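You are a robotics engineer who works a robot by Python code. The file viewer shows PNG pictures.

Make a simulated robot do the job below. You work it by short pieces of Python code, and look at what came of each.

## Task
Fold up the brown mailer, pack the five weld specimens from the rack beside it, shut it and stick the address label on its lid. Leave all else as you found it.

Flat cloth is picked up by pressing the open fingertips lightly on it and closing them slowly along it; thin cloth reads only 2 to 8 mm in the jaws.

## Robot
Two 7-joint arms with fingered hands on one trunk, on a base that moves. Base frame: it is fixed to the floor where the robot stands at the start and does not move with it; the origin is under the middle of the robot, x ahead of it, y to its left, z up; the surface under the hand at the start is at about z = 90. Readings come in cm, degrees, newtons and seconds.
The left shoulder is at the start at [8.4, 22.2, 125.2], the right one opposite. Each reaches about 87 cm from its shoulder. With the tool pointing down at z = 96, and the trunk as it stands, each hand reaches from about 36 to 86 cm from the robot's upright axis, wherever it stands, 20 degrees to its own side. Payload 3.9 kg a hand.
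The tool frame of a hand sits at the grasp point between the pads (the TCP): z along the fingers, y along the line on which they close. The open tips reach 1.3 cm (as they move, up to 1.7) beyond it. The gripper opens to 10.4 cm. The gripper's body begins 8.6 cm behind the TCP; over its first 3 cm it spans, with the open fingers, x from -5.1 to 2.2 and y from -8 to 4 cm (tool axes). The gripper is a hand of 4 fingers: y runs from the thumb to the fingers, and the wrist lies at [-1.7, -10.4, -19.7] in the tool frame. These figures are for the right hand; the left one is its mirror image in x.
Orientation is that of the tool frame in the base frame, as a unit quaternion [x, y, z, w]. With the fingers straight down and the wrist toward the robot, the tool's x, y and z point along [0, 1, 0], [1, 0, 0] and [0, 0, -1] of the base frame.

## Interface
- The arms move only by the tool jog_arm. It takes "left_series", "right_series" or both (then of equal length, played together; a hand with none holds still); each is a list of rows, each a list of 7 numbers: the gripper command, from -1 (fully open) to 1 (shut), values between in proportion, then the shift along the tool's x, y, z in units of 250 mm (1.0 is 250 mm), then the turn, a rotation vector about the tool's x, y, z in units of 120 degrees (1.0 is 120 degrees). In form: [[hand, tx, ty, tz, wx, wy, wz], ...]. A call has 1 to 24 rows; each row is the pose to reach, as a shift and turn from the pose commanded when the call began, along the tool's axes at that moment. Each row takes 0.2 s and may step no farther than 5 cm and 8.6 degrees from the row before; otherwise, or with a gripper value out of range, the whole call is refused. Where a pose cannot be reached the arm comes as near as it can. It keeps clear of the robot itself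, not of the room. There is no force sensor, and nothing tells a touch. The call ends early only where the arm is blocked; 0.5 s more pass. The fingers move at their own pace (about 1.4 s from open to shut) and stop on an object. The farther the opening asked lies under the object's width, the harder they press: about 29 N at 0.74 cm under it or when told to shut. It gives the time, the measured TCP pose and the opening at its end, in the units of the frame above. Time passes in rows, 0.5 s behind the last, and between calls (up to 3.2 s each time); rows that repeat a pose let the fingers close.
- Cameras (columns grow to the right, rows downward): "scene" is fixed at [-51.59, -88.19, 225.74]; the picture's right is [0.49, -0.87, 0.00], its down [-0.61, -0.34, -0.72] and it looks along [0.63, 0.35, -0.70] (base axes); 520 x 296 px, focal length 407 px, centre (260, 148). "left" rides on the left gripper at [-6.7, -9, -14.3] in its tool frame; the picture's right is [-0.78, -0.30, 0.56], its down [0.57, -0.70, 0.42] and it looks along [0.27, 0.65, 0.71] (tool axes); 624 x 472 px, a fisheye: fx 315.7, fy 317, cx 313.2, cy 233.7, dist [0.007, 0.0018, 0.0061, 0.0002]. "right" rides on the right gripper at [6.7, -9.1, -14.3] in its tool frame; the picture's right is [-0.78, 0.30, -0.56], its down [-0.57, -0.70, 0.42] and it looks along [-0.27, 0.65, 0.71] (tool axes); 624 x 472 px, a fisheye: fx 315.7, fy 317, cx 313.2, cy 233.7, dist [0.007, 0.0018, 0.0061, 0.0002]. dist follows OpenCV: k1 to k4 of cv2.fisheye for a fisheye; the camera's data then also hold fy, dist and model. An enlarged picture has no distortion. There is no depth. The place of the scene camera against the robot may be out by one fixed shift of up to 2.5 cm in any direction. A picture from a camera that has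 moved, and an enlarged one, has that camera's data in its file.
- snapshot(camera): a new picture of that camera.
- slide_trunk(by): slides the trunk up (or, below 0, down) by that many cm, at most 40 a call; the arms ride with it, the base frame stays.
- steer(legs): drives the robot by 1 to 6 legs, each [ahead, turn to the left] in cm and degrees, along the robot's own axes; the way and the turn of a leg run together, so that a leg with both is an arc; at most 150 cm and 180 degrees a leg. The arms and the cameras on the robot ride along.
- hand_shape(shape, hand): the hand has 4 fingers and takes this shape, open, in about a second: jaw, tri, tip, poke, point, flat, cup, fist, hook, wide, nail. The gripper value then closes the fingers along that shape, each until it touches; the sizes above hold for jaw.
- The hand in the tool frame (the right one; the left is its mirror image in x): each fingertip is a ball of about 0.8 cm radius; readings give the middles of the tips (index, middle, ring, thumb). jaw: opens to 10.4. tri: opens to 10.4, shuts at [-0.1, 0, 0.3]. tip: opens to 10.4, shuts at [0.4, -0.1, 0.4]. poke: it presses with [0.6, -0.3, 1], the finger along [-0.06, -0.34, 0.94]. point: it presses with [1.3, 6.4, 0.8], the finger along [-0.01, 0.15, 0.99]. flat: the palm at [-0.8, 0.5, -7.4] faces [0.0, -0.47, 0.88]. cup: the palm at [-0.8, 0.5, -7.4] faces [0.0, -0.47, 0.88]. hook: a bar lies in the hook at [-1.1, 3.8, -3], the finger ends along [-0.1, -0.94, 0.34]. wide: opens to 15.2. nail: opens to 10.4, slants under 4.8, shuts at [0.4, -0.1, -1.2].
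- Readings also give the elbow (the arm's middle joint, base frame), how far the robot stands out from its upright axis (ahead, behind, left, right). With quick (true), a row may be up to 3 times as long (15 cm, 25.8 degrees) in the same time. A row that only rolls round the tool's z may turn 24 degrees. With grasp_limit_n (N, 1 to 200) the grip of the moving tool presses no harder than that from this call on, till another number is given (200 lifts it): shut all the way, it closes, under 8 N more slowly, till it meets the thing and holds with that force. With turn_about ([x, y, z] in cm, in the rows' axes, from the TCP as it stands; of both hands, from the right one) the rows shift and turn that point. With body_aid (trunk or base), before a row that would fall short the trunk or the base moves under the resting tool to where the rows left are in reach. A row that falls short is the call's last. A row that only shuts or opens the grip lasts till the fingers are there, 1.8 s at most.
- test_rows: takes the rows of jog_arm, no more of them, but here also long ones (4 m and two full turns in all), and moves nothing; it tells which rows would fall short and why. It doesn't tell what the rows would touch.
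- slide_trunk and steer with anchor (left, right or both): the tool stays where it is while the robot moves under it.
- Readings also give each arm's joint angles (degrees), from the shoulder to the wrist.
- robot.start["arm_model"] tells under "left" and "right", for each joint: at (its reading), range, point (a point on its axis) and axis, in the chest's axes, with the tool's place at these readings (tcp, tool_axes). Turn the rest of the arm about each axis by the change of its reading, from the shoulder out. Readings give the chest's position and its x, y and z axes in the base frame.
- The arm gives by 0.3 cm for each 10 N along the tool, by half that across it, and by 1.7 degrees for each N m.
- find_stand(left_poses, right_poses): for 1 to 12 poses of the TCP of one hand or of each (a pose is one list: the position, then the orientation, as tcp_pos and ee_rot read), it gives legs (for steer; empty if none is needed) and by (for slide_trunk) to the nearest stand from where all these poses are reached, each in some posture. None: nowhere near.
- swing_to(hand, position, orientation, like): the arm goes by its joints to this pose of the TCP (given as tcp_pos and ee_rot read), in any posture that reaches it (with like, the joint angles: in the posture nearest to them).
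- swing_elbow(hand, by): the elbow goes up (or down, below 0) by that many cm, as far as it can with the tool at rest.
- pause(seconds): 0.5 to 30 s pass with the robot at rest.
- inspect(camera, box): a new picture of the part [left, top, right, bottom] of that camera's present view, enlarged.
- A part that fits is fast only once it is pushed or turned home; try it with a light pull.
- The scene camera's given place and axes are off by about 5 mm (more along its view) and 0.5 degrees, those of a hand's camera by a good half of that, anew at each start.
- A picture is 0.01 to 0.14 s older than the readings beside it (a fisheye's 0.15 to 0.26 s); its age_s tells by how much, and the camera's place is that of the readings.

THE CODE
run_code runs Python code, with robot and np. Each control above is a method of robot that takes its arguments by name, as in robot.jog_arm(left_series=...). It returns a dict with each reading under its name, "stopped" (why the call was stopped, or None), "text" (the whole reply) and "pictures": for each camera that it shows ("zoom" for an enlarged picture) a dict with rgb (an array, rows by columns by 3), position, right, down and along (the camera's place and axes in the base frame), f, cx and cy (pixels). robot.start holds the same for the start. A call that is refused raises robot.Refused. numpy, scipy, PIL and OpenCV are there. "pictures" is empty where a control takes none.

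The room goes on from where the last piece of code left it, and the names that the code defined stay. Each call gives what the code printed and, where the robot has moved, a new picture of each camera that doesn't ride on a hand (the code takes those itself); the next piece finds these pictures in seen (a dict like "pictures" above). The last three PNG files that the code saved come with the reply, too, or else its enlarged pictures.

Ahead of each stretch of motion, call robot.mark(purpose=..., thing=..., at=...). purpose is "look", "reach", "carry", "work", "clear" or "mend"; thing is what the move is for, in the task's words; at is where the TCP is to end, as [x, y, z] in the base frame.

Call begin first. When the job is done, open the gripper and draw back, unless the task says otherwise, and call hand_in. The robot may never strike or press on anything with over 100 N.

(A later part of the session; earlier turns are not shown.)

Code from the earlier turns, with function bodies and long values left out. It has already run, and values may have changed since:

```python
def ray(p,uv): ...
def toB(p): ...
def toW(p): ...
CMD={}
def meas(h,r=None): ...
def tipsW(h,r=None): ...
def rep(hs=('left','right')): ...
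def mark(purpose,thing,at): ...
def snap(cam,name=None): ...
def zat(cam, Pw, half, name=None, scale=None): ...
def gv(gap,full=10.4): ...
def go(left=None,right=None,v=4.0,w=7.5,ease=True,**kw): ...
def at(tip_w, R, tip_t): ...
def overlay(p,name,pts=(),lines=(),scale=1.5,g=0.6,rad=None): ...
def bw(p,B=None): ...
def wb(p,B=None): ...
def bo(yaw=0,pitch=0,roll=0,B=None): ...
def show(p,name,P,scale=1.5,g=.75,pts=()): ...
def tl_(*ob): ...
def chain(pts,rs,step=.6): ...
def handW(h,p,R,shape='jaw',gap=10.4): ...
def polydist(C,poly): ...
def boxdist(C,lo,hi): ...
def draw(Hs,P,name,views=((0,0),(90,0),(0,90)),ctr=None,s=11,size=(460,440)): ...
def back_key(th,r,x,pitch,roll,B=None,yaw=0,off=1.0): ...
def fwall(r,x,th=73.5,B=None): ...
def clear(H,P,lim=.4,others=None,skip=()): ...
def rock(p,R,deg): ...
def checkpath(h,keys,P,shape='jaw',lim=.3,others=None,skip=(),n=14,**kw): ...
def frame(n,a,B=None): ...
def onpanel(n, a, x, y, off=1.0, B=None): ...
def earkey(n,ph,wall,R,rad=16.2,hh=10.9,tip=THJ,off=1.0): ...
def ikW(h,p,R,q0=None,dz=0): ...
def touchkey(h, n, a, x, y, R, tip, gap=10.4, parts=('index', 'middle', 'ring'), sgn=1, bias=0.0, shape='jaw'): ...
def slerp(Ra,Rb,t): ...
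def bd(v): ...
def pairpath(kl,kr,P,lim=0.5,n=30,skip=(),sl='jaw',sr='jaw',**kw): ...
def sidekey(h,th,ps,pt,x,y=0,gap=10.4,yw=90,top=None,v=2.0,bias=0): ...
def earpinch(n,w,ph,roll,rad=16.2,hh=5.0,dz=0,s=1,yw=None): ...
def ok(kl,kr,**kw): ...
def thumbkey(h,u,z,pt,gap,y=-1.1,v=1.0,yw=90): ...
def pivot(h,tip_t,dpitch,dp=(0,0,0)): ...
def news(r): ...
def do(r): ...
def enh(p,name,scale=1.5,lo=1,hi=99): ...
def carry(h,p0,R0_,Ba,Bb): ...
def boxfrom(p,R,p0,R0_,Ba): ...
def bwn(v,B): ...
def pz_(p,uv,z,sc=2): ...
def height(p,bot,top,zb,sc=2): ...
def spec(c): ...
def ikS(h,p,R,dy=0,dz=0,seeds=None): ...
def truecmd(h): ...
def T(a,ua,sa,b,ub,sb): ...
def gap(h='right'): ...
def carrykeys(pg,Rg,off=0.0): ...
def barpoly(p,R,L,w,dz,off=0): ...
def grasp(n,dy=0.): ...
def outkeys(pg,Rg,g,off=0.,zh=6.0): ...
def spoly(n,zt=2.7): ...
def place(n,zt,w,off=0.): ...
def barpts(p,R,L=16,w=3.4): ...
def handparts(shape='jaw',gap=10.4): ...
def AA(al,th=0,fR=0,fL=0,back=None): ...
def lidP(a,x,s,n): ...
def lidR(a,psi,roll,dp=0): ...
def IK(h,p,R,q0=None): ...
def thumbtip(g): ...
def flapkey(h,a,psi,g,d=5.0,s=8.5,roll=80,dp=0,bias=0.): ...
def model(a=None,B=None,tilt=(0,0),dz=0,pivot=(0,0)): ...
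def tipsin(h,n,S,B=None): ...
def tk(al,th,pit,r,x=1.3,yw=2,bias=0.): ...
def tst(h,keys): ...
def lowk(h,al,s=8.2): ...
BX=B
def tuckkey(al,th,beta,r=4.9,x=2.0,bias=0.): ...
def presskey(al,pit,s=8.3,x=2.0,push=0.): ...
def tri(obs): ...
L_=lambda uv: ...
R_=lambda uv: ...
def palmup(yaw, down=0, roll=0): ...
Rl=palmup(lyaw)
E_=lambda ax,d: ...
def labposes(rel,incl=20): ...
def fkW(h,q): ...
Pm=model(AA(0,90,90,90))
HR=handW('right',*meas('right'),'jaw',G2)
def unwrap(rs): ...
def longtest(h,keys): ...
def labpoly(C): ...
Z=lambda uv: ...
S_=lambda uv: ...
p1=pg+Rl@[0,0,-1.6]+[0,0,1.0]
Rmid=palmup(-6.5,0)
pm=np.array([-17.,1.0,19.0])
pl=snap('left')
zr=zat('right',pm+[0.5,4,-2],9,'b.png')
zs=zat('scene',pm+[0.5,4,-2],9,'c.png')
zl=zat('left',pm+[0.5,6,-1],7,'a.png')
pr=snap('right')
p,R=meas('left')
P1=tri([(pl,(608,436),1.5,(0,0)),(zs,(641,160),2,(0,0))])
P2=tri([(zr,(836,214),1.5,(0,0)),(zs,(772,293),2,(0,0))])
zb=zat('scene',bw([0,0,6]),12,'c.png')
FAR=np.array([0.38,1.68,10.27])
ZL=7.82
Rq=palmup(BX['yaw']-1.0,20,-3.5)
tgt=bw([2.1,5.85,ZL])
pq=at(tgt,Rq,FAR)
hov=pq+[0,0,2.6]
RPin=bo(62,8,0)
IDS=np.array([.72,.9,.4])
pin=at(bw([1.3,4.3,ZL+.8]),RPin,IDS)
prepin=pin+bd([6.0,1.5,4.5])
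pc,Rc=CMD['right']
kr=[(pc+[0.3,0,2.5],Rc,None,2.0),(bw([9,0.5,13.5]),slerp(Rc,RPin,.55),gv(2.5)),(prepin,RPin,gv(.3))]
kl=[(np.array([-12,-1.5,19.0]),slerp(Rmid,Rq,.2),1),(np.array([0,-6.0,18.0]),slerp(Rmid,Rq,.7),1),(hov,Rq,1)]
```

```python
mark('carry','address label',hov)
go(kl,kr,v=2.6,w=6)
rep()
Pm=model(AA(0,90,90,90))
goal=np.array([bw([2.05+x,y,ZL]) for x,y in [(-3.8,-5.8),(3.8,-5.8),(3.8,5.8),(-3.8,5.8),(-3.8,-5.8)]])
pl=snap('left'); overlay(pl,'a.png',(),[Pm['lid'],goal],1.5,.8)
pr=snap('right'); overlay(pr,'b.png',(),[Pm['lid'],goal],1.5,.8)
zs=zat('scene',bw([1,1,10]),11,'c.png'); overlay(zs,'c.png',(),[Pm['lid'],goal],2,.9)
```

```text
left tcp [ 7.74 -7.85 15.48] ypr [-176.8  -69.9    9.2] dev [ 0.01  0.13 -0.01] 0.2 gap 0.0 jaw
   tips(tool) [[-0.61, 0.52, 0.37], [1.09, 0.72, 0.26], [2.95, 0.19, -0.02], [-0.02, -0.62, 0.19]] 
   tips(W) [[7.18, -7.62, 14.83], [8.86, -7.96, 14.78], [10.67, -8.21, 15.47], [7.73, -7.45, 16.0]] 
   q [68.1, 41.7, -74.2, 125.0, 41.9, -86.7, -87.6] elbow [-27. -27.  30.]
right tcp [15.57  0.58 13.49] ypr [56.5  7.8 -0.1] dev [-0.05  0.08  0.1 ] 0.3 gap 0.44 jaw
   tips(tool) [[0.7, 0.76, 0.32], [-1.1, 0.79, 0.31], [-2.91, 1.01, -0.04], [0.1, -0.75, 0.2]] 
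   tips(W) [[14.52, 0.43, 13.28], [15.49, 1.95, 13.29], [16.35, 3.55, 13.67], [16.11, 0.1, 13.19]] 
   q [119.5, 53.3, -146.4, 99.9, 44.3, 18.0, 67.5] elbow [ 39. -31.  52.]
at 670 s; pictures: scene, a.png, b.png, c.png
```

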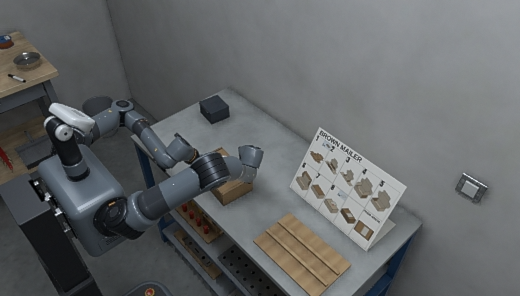

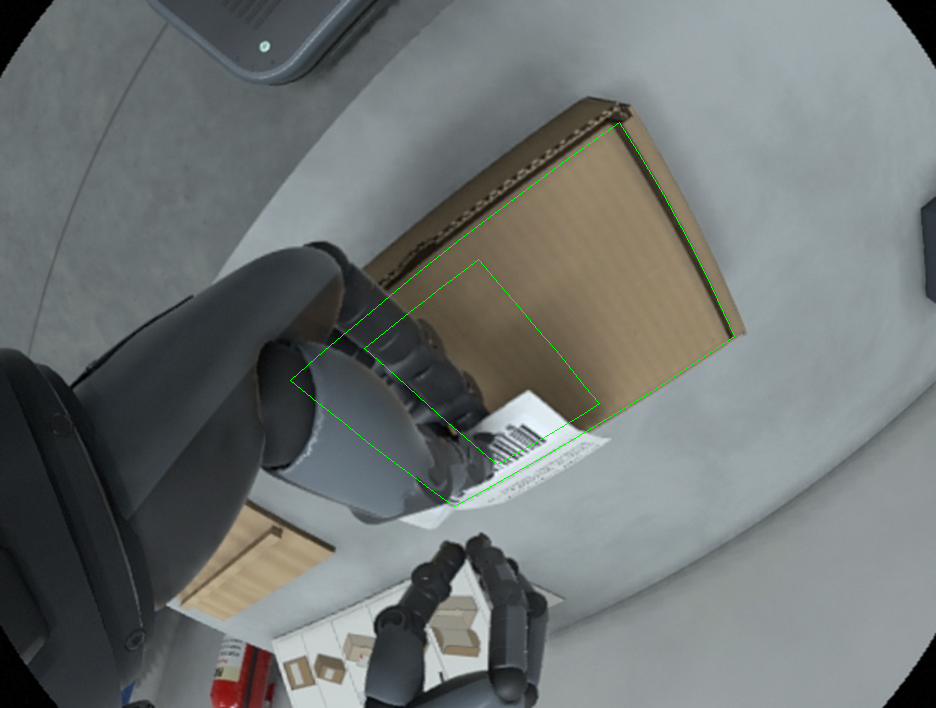

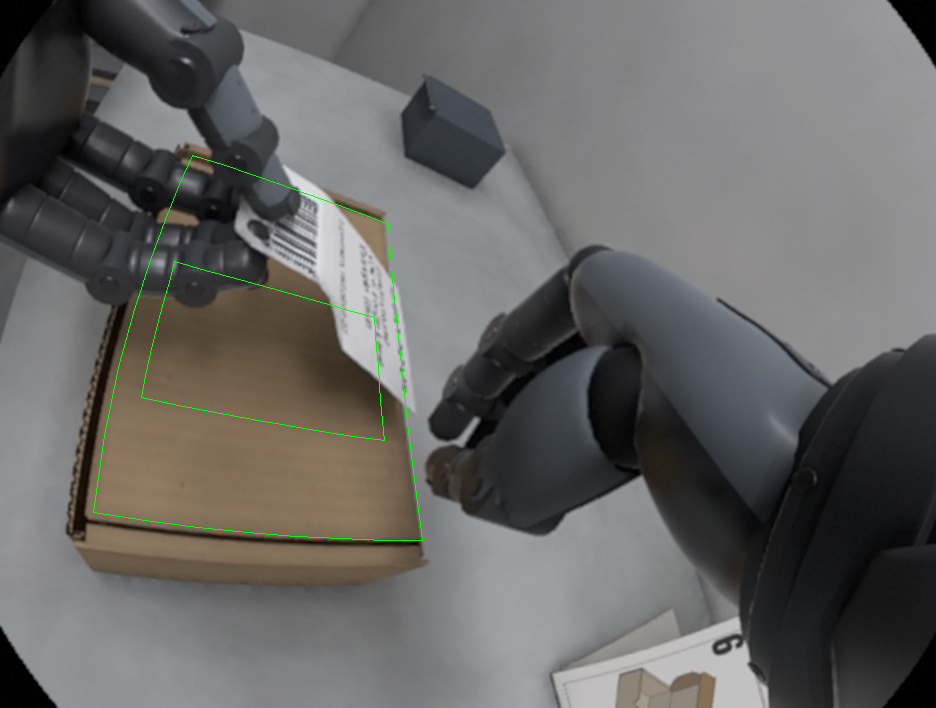

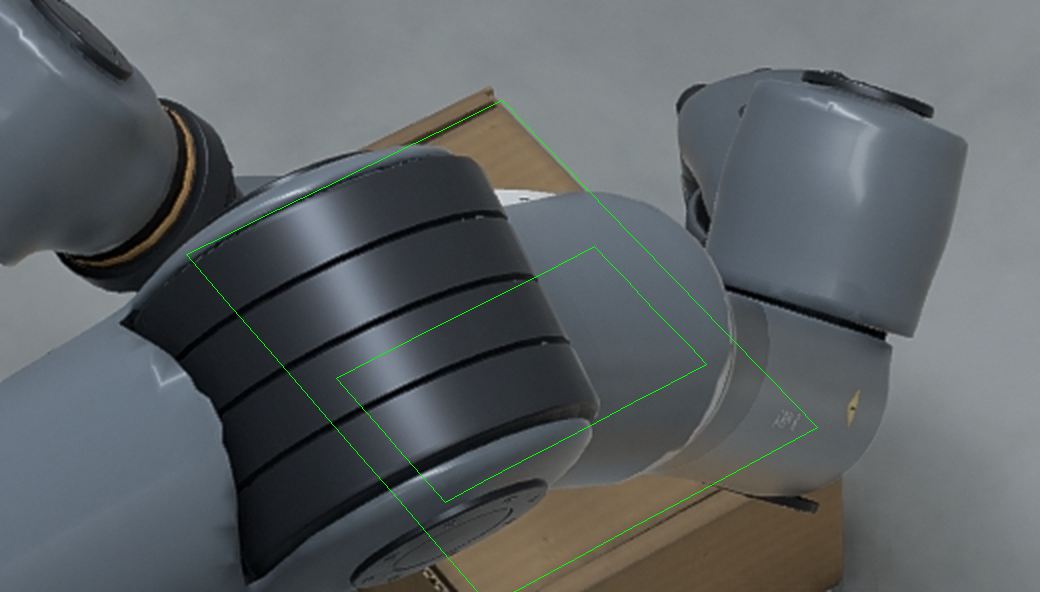

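```python
zl=zat('left',bw([1,5,10]),6,'a.png'); show(zl,'a.png',{},1.5,.9)
zr=zat('right',bw([2,4,10]),6.5,'b.png'); show(zr,'b.png',{},1.5,.9)
H_=lambda pic,uv:(pic,uv,1.5,(0,0))
for nm,o in (('lab FL',[H_(pl,(611,438)),H_(pr,(393,275))]),('lab FR',[H_(pl,(494,503)),H_(pr,(415,413))]),('wall BL',[H_(pl,(746,332)),H_(pr,(385,211))]),('lid BL',[H_(pl,(731,338)),H_(pr,(387,223))])):
    X,r=tri(o); print(nm,np.round(wb(X),2),r)
for nm,pic,uv in (('lid FL',pl,(614,128)),('lid BL',pl,(731,338)),('lid FR',pr,(87,519)),('lid BR',pr,(421,541)),('wall BR',pr,(428,563))): print(nm,np.round(wb(pz_(pic,uv,7.85,1.5)),2))
```

```text
lab FL [-1.82  5.05 11.35] [0.03 0.03]
lab FR [ 6.06  5.4  11.19] [0.12 0.12]
wall BL [-11.37   6.85   8.33] [0.1 0.1]
lid BL [-10.49   7.07   7.95] [0. 0.]
lid FL [-10.42  -7.07   7.85]
lid BL [-10.52   7.17   7.85]
lid FR [11.13 -7.25  7.85]
lid BR [10.88  7.17  7.85]
wall BR [11.95  7.38  7.85]
at 670 s; pictures: a.png, b.png
```

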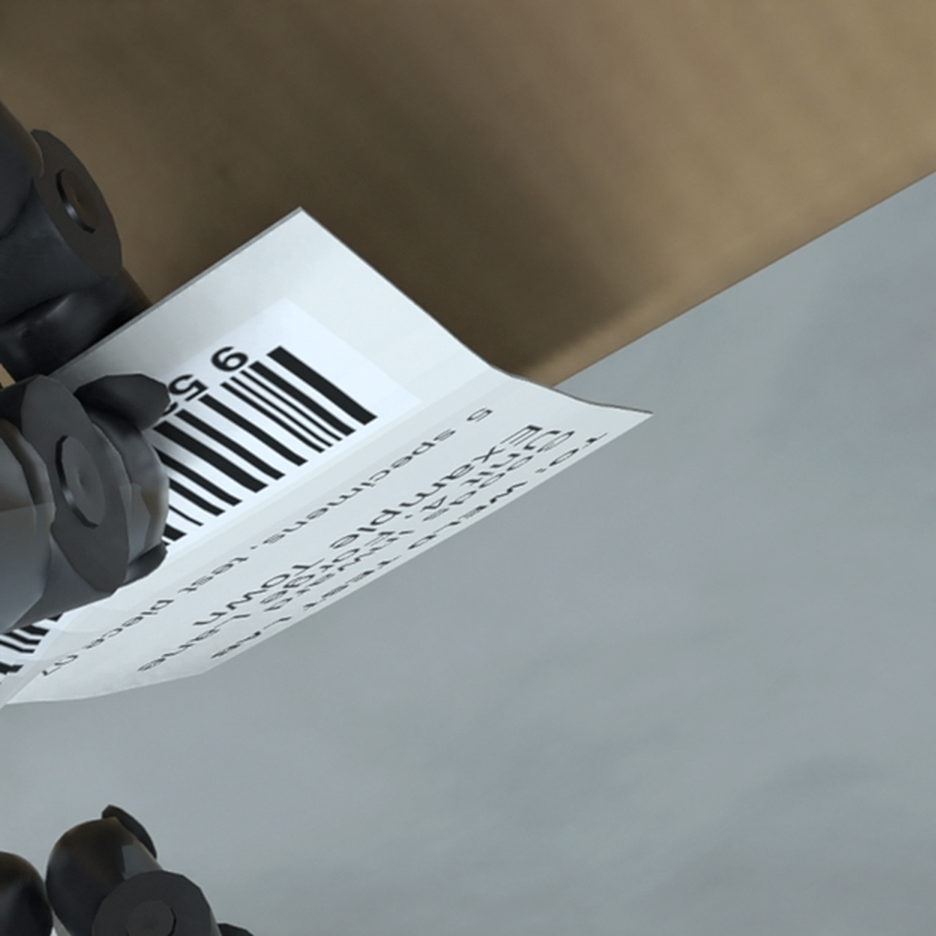

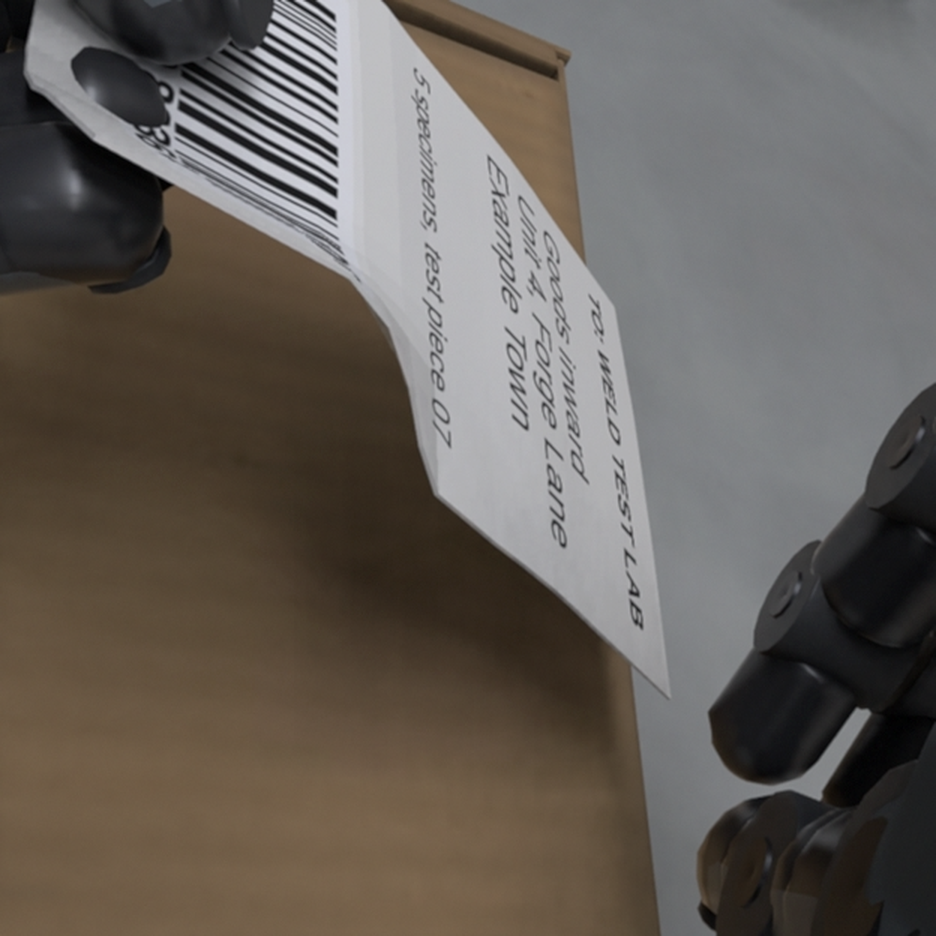

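```python
p,R=meas('left')
for nm,o in (('FL',[H_(zl,(654,412)),H_(zr,(614,303))]),('FR',[H_(zl,(203,673)),H_(zr,(670,698))])):
    X,r=tri(o); print(nm,np.round(wb(X),2),r,'tool',np.round(R.T@(X-p),2))
def sph(pic,uv,c,rad):
    o,d=ray(pic,np.array(uv)/1.5-.5); oc=o-toB(c); b=oc@d; disc=b*b-(oc@oc-rad**2); return [toW(o+d*(-b+s*np.sqrt(disc))) for s in (1,-1)]
for pic,nm,uv,rad in ((zl,'L FL',(654,412),10.81),(zl,'L FR',(203,673),11.27),(zr,'R FL',(614,303),10.81),(zr,'R FR',(670,698),11.27)):
    print(nm,[np.round(wb(x),2) for x in sph(pic,uv,p,rad)])
pred=[p+R@np.array(c) for c in ([-3.29,1.46,10.19],[4.05,1.98,10.33])]
overlay(zl,'a.png',list(tipsW('right'))+list(tipsW('left'))+pred,[np.array(pred),Pm['lid']],1.5,.9)
overlay(zr,'b.png',list(tipsW('left'))+list(tipsW('right'))+pred,[np.array(pred),Pm['lid']],1.5,.9)
```

```text
FL [-1.69  5.86 10.67] [0.09 0.09] tool [-3.36  1.3  10.  ]
FR [ 5.83  5.93 10.84] [0.08 0.08] tool [ 4.15  1.52 10.13]
L FL [array([-1.68,  6.04, 10.62]), array([-4.8 , -7.43, 23.15])]
L FR [array([ 5.9 ,  6.13, 10.77]), array([-3.21, -8.5 , 24.2 ])]
R FL [array([-1.83,  5.9 , 10.46]), array([10.07, -1.73, 21.86])]
R FR [array([ 5.68,  6.08, 10.49]), array([11.35, -0.57, 20.24])]
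at 670 s; pictures: a.png, b.png
```

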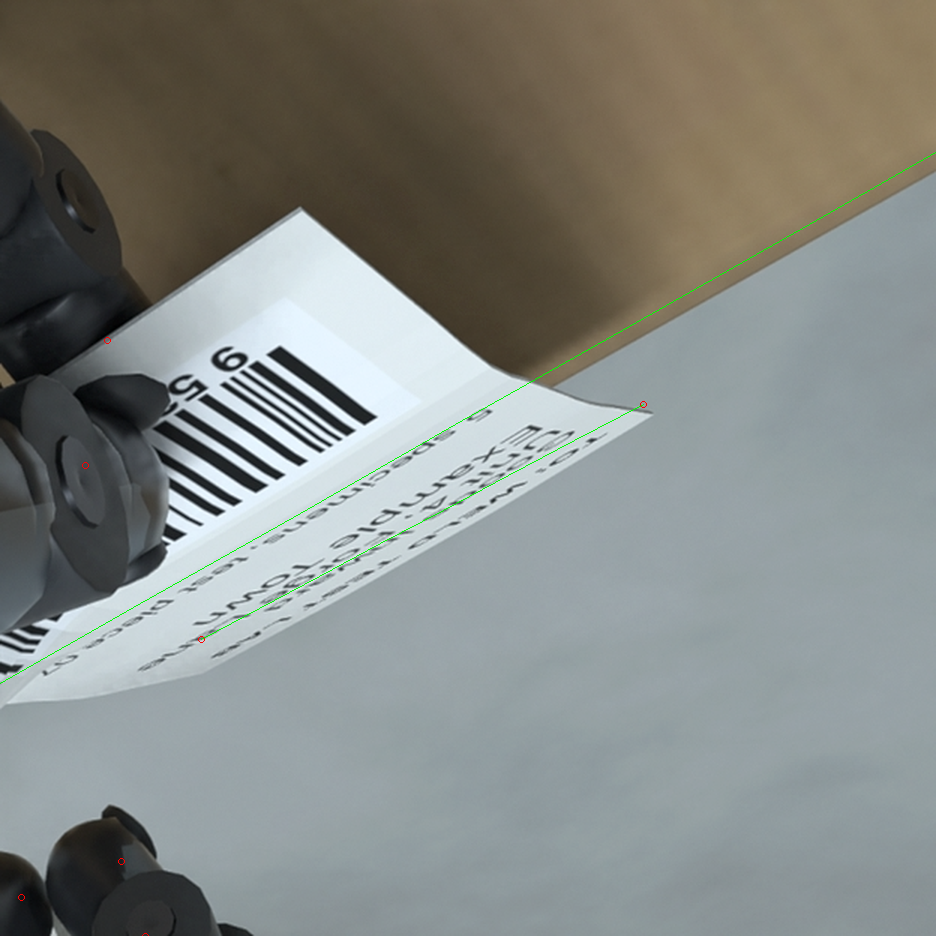

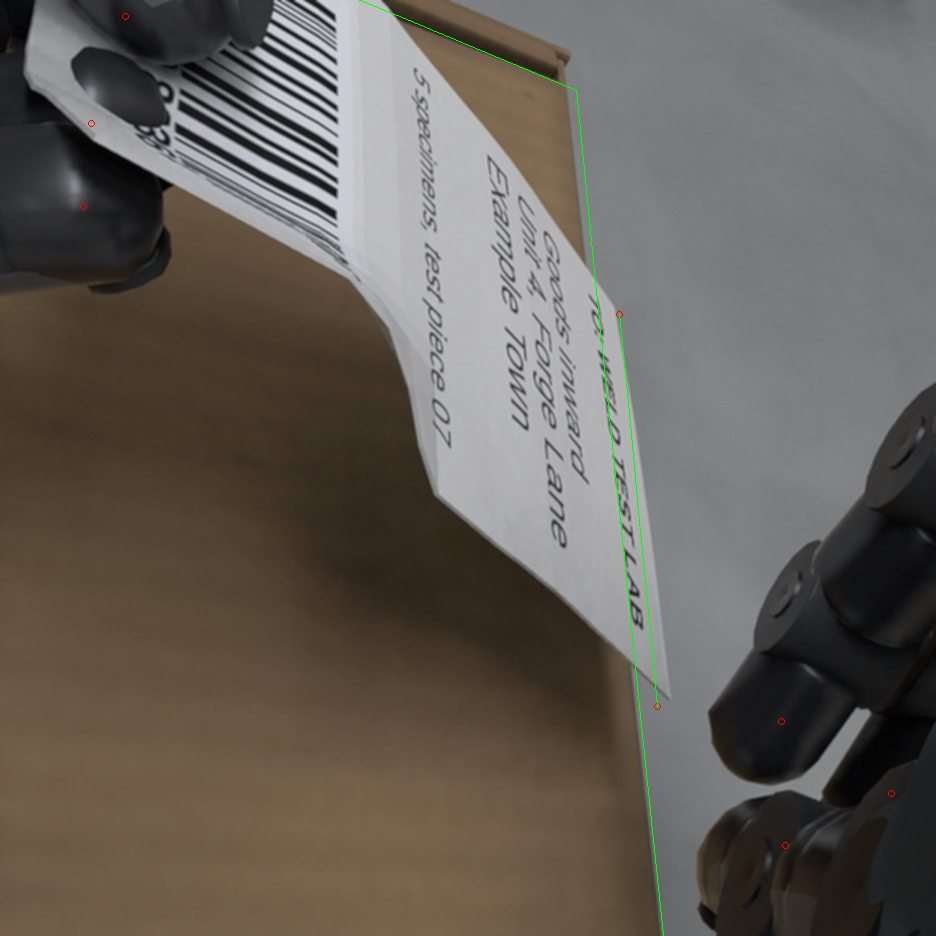

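```python
Rq2=palmup(BX['yaw']-1.3,20,-2.3)
p2=hov+bd([0.15,-0.08,-2.7]); p3=hov+bd([0.15,-0.02,-3.45])
kl=[(p2,Rq2,1,0.8),(p3,Rq2,1,0.4)]
print(clear(handW('left',p3,Rq2,'jaw',1.3),Pm,2.5))
ok(kl,None)
mark('carry','address label',p3)
go(kl,None)
rep(['left'])
goal=np.array([bw([2.28+x,y,ZL]) for x,y in [(-3.8,-5.8),(3.8,-5.8),(3.8,5.8),(-3.8,5.8),(-3.8,-5.8)]])
pl=snap('left'); overlay(pl,'a.png',(),[goal],1.5,.8)
zr=zat('right',bw([2,0,9]),8.5,'b.png'); overlay(zr,'b.png',(),[goal],1.5,.9)
```

```text
index-front 1.4; index-lid 1.4; index-tuck 1.4; middle-front 0.6; middle-lid 0.8; middle-tuck 0.8; ring-front 1.2; ring-lid 1.3; ring-tuck 1.3
left tcp [ 7.95 -7.75 11.99] ypr [180.  -70.    6.5] dev [ 0.07  0.27 -0.05] 0.2 gap 0.0 jaw
   tips(tool) [[-0.61, 0.52, 0.37], [1.1, 0.58, 0.26], [2.95, 0.19, -0.02], [-0.11, -0.64, 0.17]] 
   tips(W) [[7.38, -7.51, 11.35], [9.07, -7.82, 11.4], [10.88, -8.14, 11.93], [7.86, -7.36, 12.53]] 
   q [66.1, 40.4, -78.3, 122.9, 37.4, -84.4, -87.2] elbow [-27. -28.  29.]
at 672 s; pictures: scene, a.png, b.png
```

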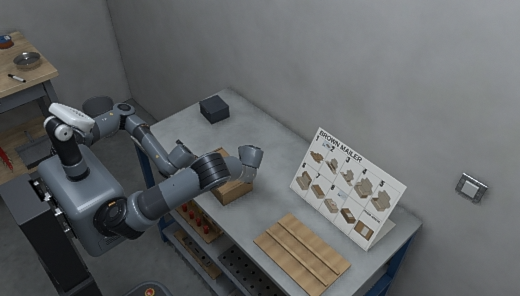

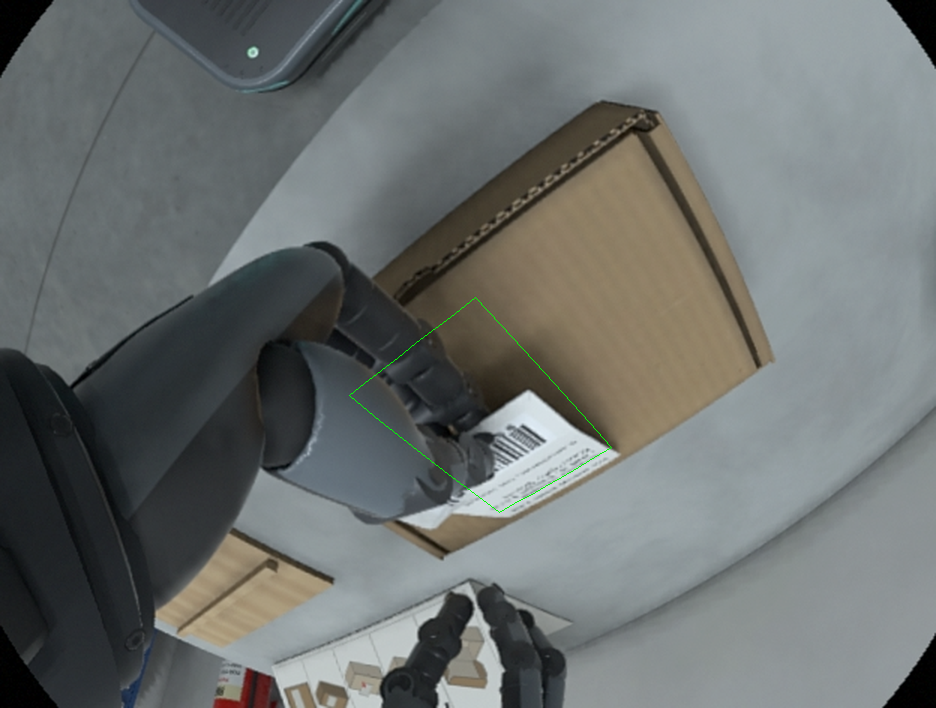

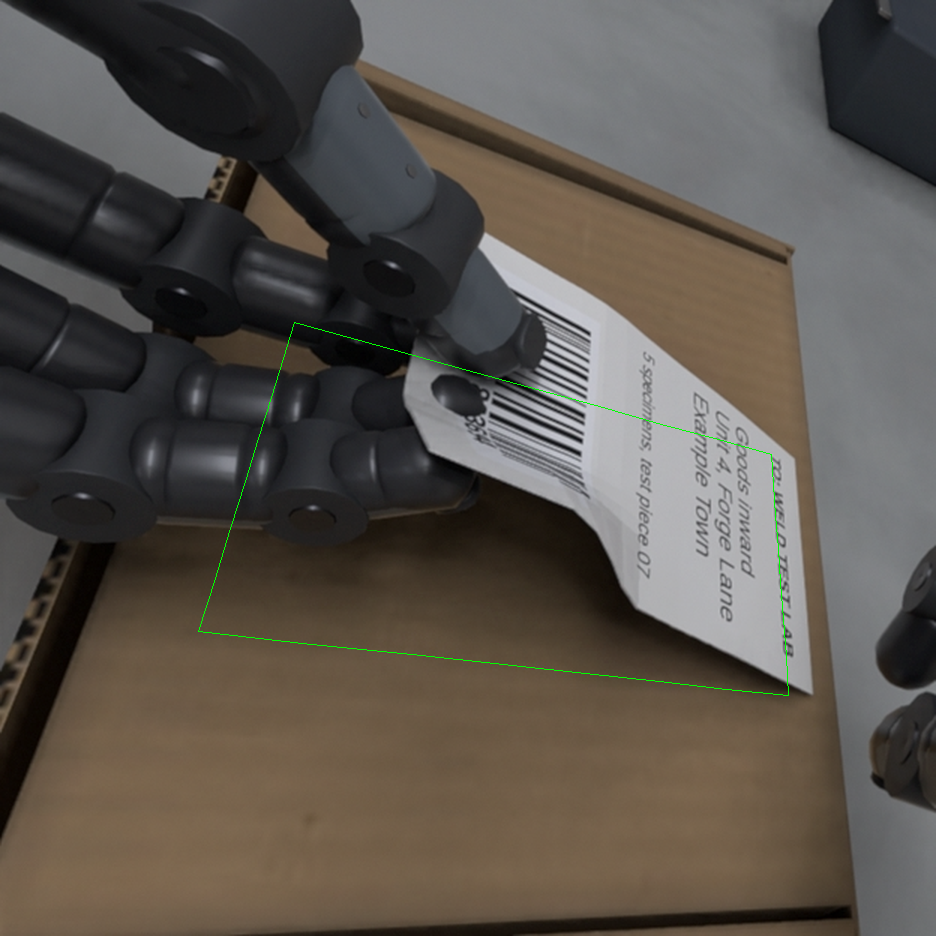

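```python
print([np.round(wb(pz_(zr,uv,7.85,1.5)),2) for uv in ((795,459),(813,694),(787,264),(851,918))],[np.round(wb(pz_(pl,uv,7.85,1.5)),2) for uv in ((621,451),(505,517))])
p4=p3+bd([0,-0.6,0.05])
mark('carry','address label',p4)
go([(p4,Rq2,1,0.3)],None)
rep(['left'])
pl=snap('left'); overlay(pl,'a.png',(),[goal],1.5,.8)
zr=zat('right',bw([2,0,9]),8.5,'b.png'); overlay(zr,'b.png',(),[goal],1.5,.9)
```

```text
[array([-1.57,  6.58,  7.85]), array([5.98, 6.48, 7.85]), array([-10.36,   6.98,   7.85]), array([11.34,  6.95,  7.85])] [array([-1.79,  6.42,  7.85]), array([6.13, 6.38, 7.85])]
left tcp [ 7.92 -8.62 12.23] ypr [-179.9  -70.1    6.6] dev [ 0.1  -0.01  0.14] 0.3 gap 0.0 jaw
   tips(tool) [[-0.61, 0.52, 0.37], [1.1, 0.58, 0.26], [2.95, 0.19, -0.02], [-0.11, -0.64, 0.17]] 
   tips(W) [[7.35, -8.39, 11.59], [9.04, -8.69, 11.64], [10.84, -9.02, 12.17], [7.83, -8.23, 12.77]] 
   q [66.0, 40.6, -78.4, 124.1, 37.1, -85.1, -86.5] elbow [-27. -28.  28.]
at 673 s; pictures: scene, a.png, b.png
```

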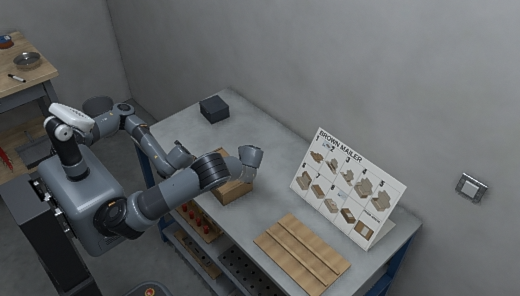

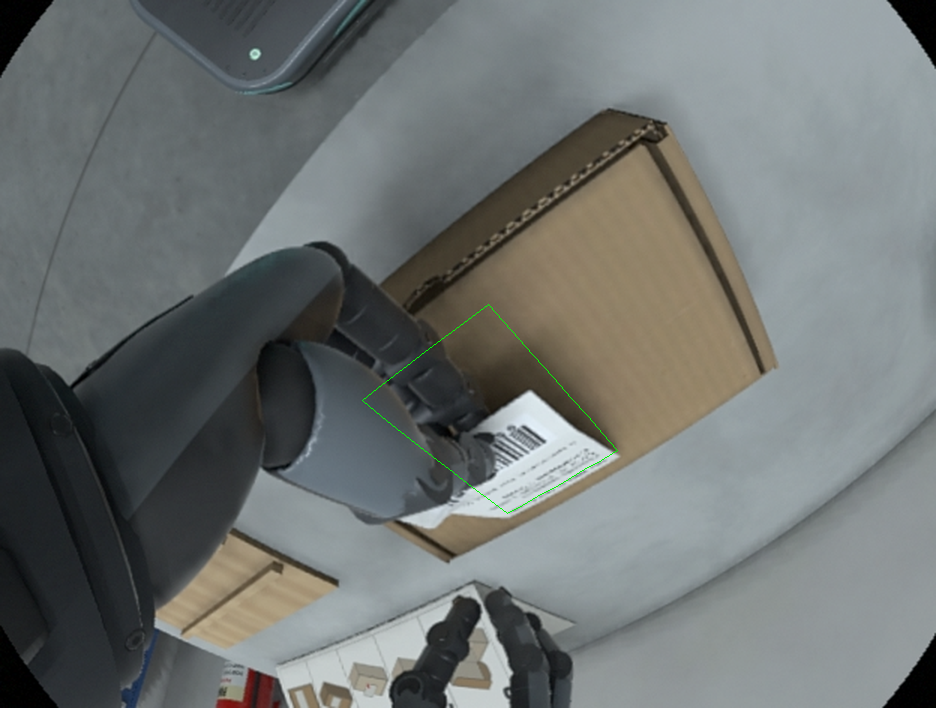

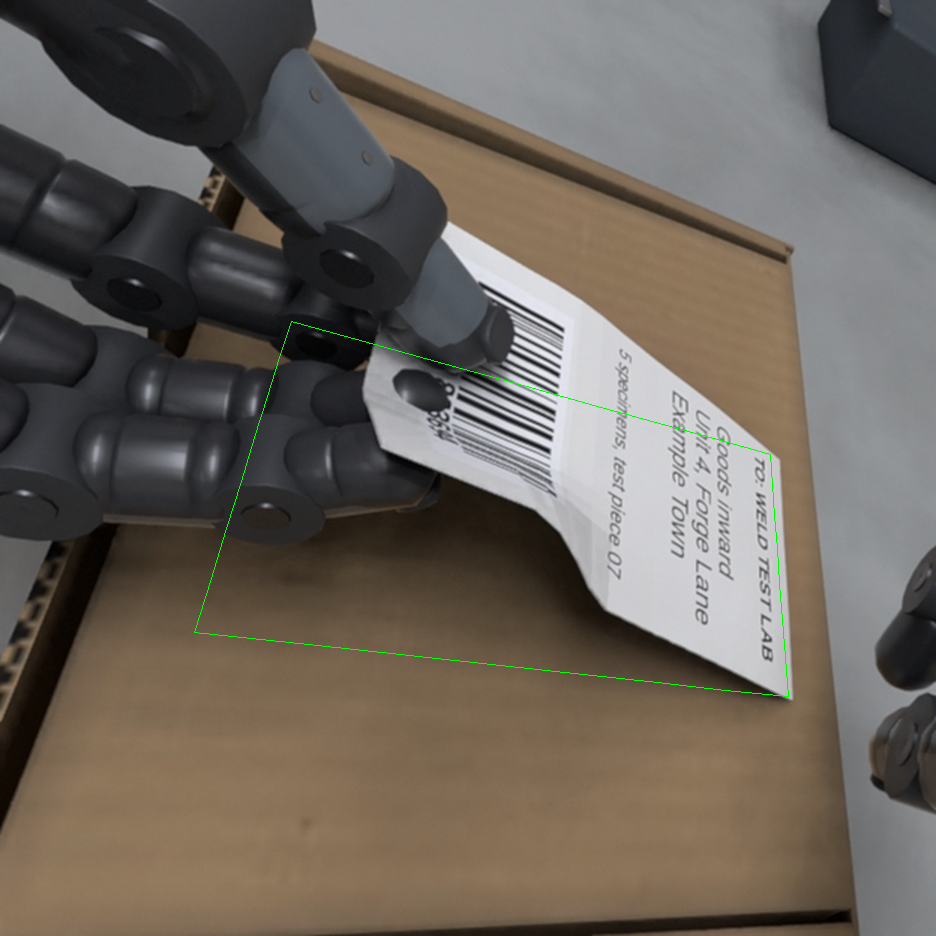

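```python
IDS=np.array([.70,.76,.32])
pin=at(bw([1.3,4.2,ZL+.8-.22]),RPin,IDS)
kr=[(pin+bd([1.2,.6,2.0]),RPin,None,2.0),(pin+bd([0,.3,.95]),RPin,None,1.0),(pin,RPin,None,0.35)]
p5=p4+bd([0,.1,-.25])
kl=[(p4,Rq2,1),(p5,Rq2,1)]
print(clear(handW('right',pin,RPin,'jaw',.3),Pm,1.0,handW('left',p5,Rq2,'jaw',1.5)))
ok(kl,kr)
mark('work','press the address label down',pin)
go(kl,kr)
rep()
pl=snap('left'); overlay(pl,'a.png',(),[goal],1.5,.8)
pr=snap('right'); overlay(pr,'b.png',(),[goal],1.5,.9)
```

```text
index-lid -0.2; middle-back 0.7; middle-lid -0.2; ring-back 0.2; ring-lid 0.2; thumb-lid -0.4
left tcp [ 7.88 -8.54 11.89] ypr [-179.9  -70.1    6.6] dev [ 0.05 -0.03  0.05] 0.3 gap 0.0 jaw
   tips(tool) [[-0.61, 0.52, 0.37], [1.08, 0.72, 0.28], [2.95, 0.19, -0.02], [-0.11, -0.64, 0.17]] 
   tips(W) [[7.31, -8.31, 11.25], [8.98, -8.64, 11.16], [10.81, -8.94, 11.83], [7.79, -8.15, 12.43]] 
   q [65.8, 40.5, -78.6, 123.6, 36.9, -84.8, -86.6] elbow [-27. -28.  28.]
right tcp [ 9.46 -0.36  9.21] ypr [56.4  8.  -0.4] dev [0.1  0.07 0.6 ] 0.4 gap 0.32 jaw
   tips(tool) [[0.77, 0.9, 0.41], [-1.12, 0.85, 0.41], [-2.91, 1.01, -0.04], [0.05, -0.96, 0.25]] 
   tips(W) [[8.24, -0.47, 8.92], [9.33, 1.07, 8.93], [10.24, 2.61, 9.41], [10.19, -0.91, 8.83]] 
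   q [107.9, 50.2, -132.2, 99.7, 45.8, 5.7, 63.4] elbow [ 39. -29.  47.]
at 675 s; pictures: scene, a.png, b.png
```

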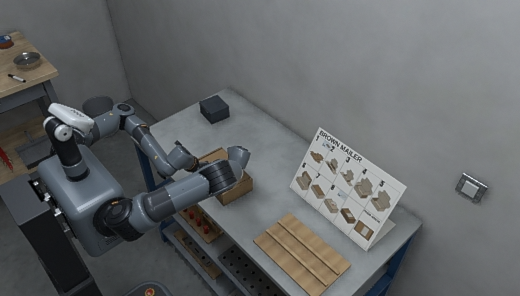

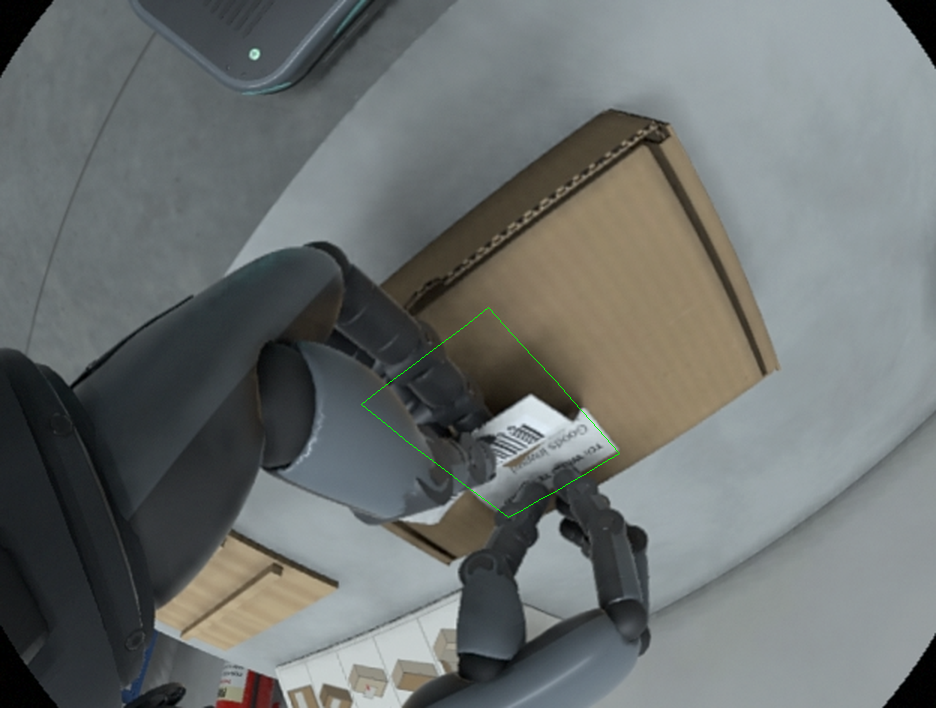

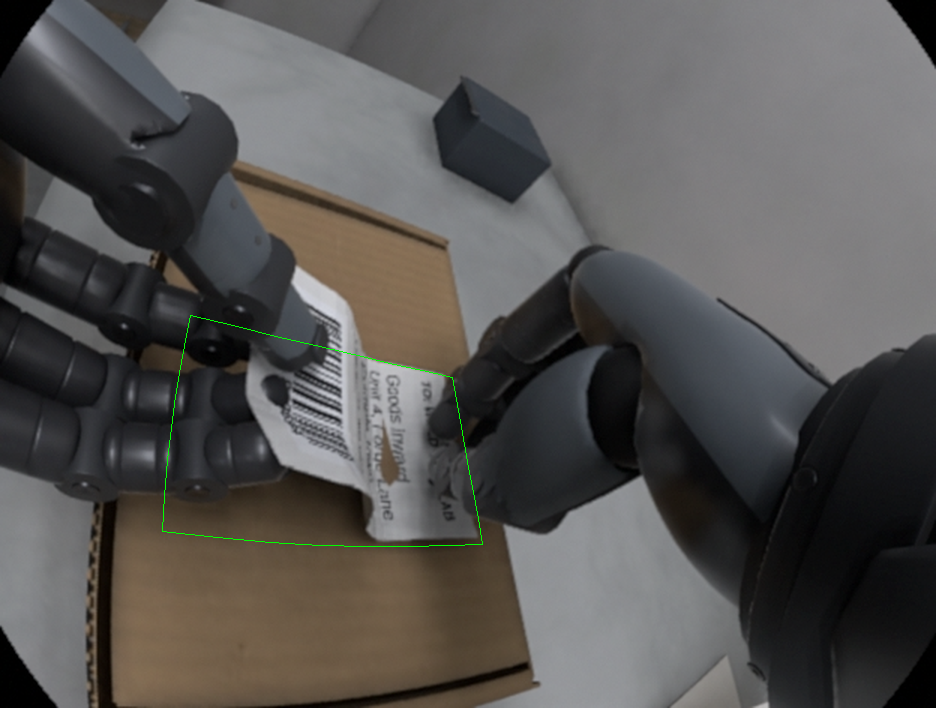

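```python
zr=zat('right',bw([2,1,8.5]),6.5,'c.png'); show(zr,'c.png',{},1.5,.9)
p6=p5+bd([0,.3,.1]); p7=p5+bd([0,-2.5,.35]); p8=p5+bd([-0.3,-5.5,.8])
for pp_ in (p6,p7,p8): print(clear(handW('left',pp_,Rq2,'jaw',1.6),Pm,1.0))
ok([(p6,Rq2),(p8,Rq2)],None)
mark('clear','address label',p8)
go([(p6,Rq2,gv(1.6))],None)
rep(['left'])
pr=snap('right'); overlay(pr,'a.png',(),[goal],1.5,.9)
zr=zat('right',bw([2,-1,9.5]),7,'b.png'); show(zr,'b.png',{},1.5,.9)
```

```text
middle-front 0.5; middle-lid 0.7; middle-tuck 0.7


left tcp [ 7.94 -8.17 12.07] ypr [-179.9  -70.1    6.6] dev [0.08 0.04 0.13] 0.3 gap 1.8 jaw
   tips(tool) [[-0.88, 1.69, 0.43], [1.15, 1.77, 0.32], [3.04, 1.61, -0.08], [0.05, -1.74, 0.29]] 
   tips(W) [[7.12, -8.25, 10.3], [9.12, -8.6, 10.34], [10.95, -9.12, 10.7], [8.02, -7.31, 13.61]] 
   q [66.0, 40.5, -78.4, 123.1, 37.2, -84.5, -87.0] elbow [-27. -28.  29.]
at 677 s; pictures: scene, c.png, a.png, b.png
```

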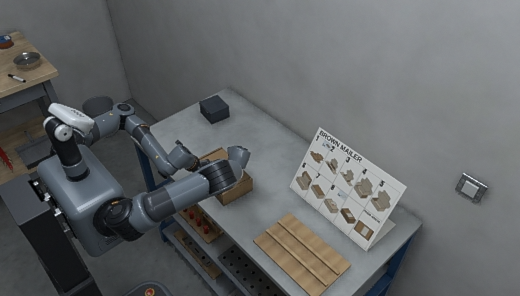

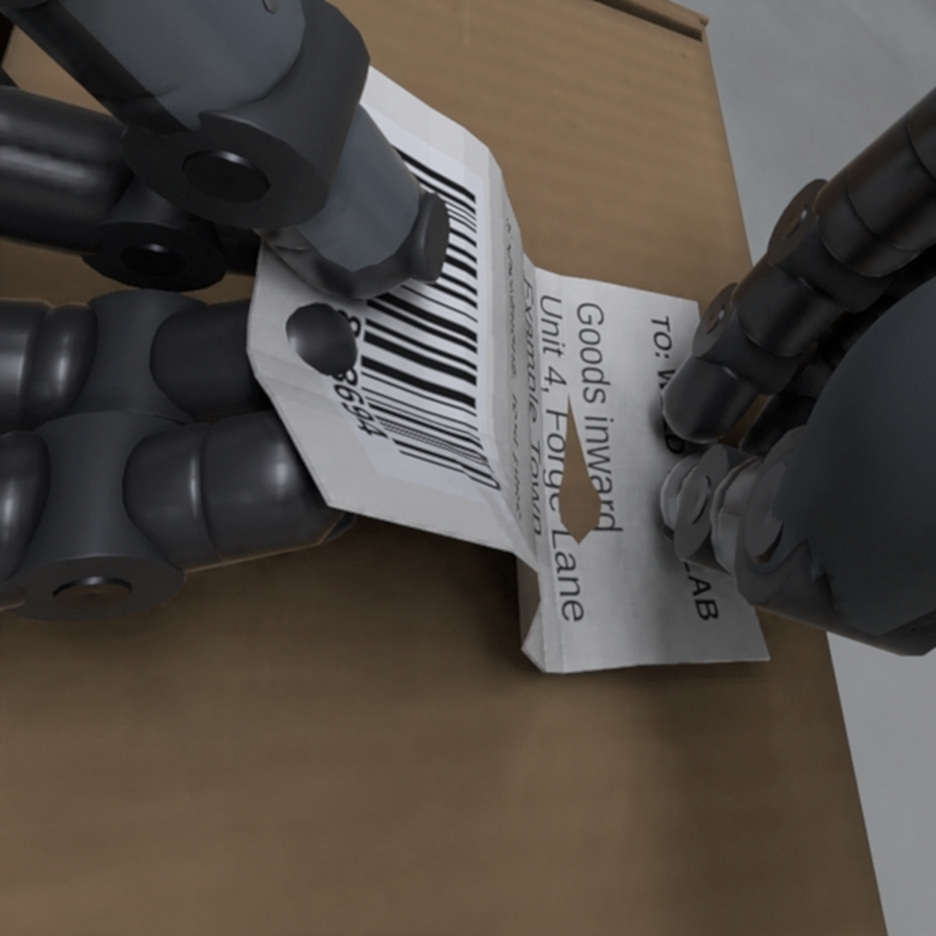

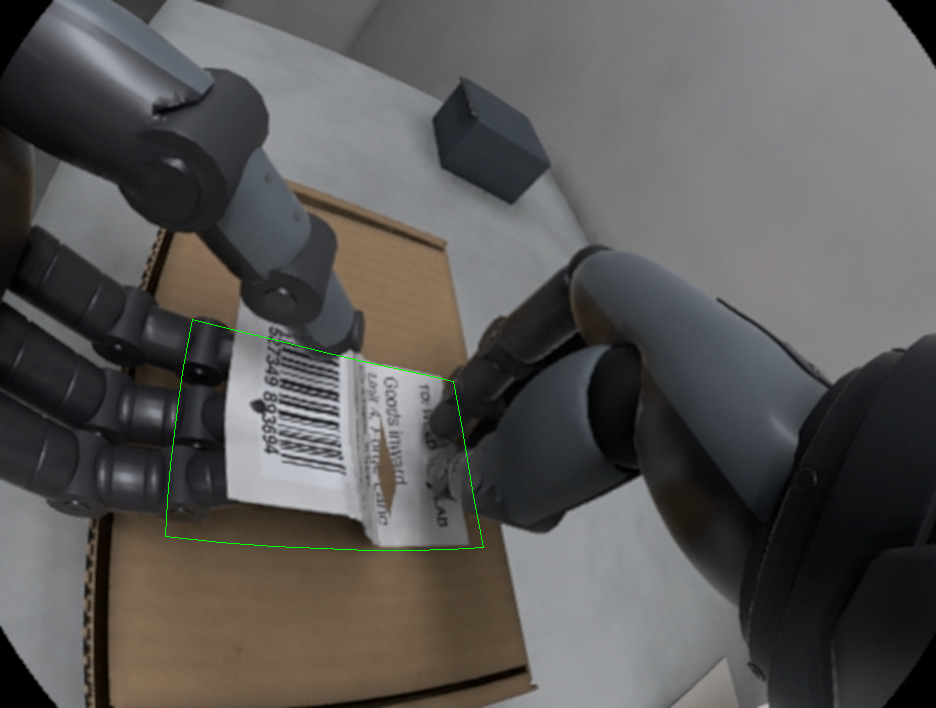

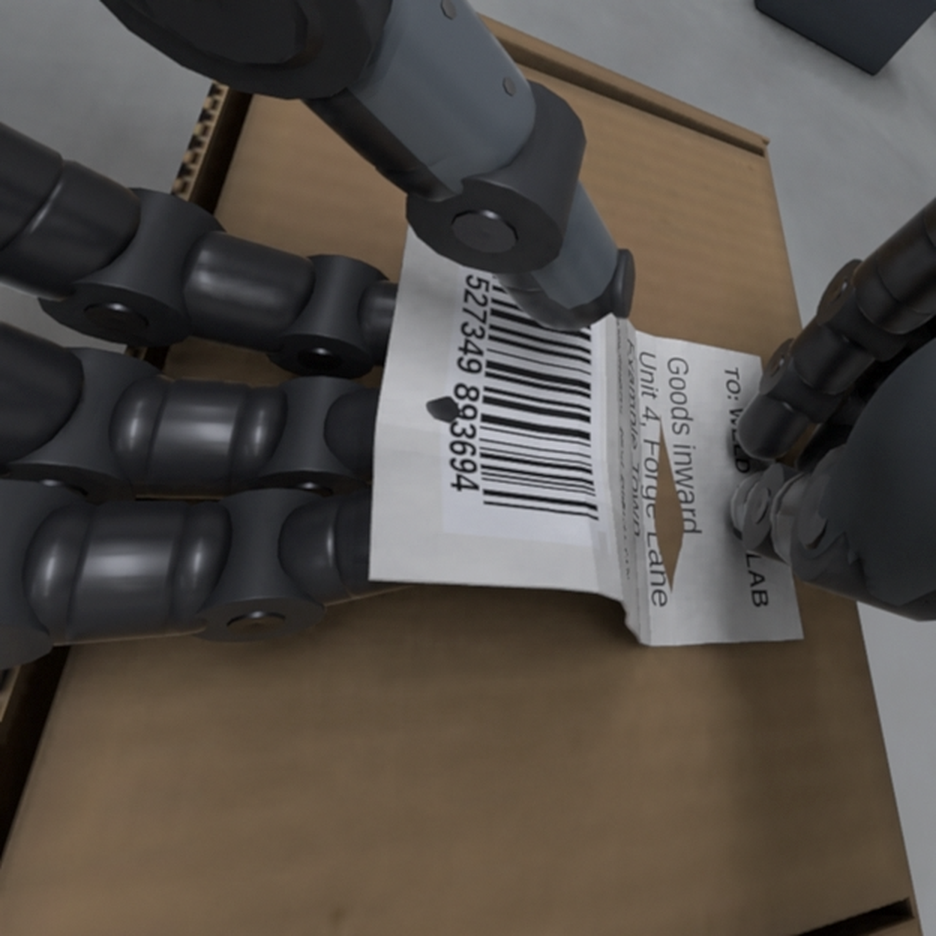

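```python
p9=p8+bd([-4,-2.5,3.0])
go([(p7,Rq2,None,0.9),(p8,Rq2,None,1.5)],None)
rep()
pl=snap('left'); overlay(pl,'a.png',(),[goal],1.5,.8)
zr=zat('right',bw([2,0,8]),8,'b.png'); overlay(zr,'b.png',(),[goal],1.5,.9)
zl=zat('left',bw([2,0,8]),7,'c.png'); show(zl,'c.png',{},1.5,.9)
```

```text
left tcp [  7.08 -13.74  12.59] ypr [180.  -70.1   6.4] dev [ 0.1   0.21 -0.05] 0.3 gap 1.61 jaw
   tips(tool) [[-0.69, 1.53, 0.36], [1.09, 1.67, 0.43], [3.04, 1.61, -0.08], [0.05, -1.74, 0.29]] 
   tips(W) [[6.44, -13.85, 11.0], [8.21, -14.02, 10.92], [10.09, -14.68, 11.22], [7.17, -12.88, 14.13]] 
   q [64.2, 42.5, -79.9, 133.5, 34.6, -90.4, -81.4] elbow [-28. -28.  28.]
right tcp [ 9.39 -0.63  9.14] ypr [56.2  7.8 -0.1] dev [ 0.03 -0.19  0.53] 0.2 gap 0.43 jaw
   tips(tool) [[0.77, 0.9, 0.41], [-1.12, 0.85, 0.41], [-2.91, 1.01, -0.04], [-0.04, -1.04, 0.23]] 
   tips(W) [[8.17, -0.74, 8.86], [9.27, 0.8, 8.85], [10.18, 2.35, 9.32], [10.24, -1.15, 8.77]] 
   q [108.2, 50.1, -132.6, 99.9, 45.9, 5.8, 63.7] elbow [ 39. -28.  48.]
at 680 s; pictures: scene, a.png, b.png, c.png
```

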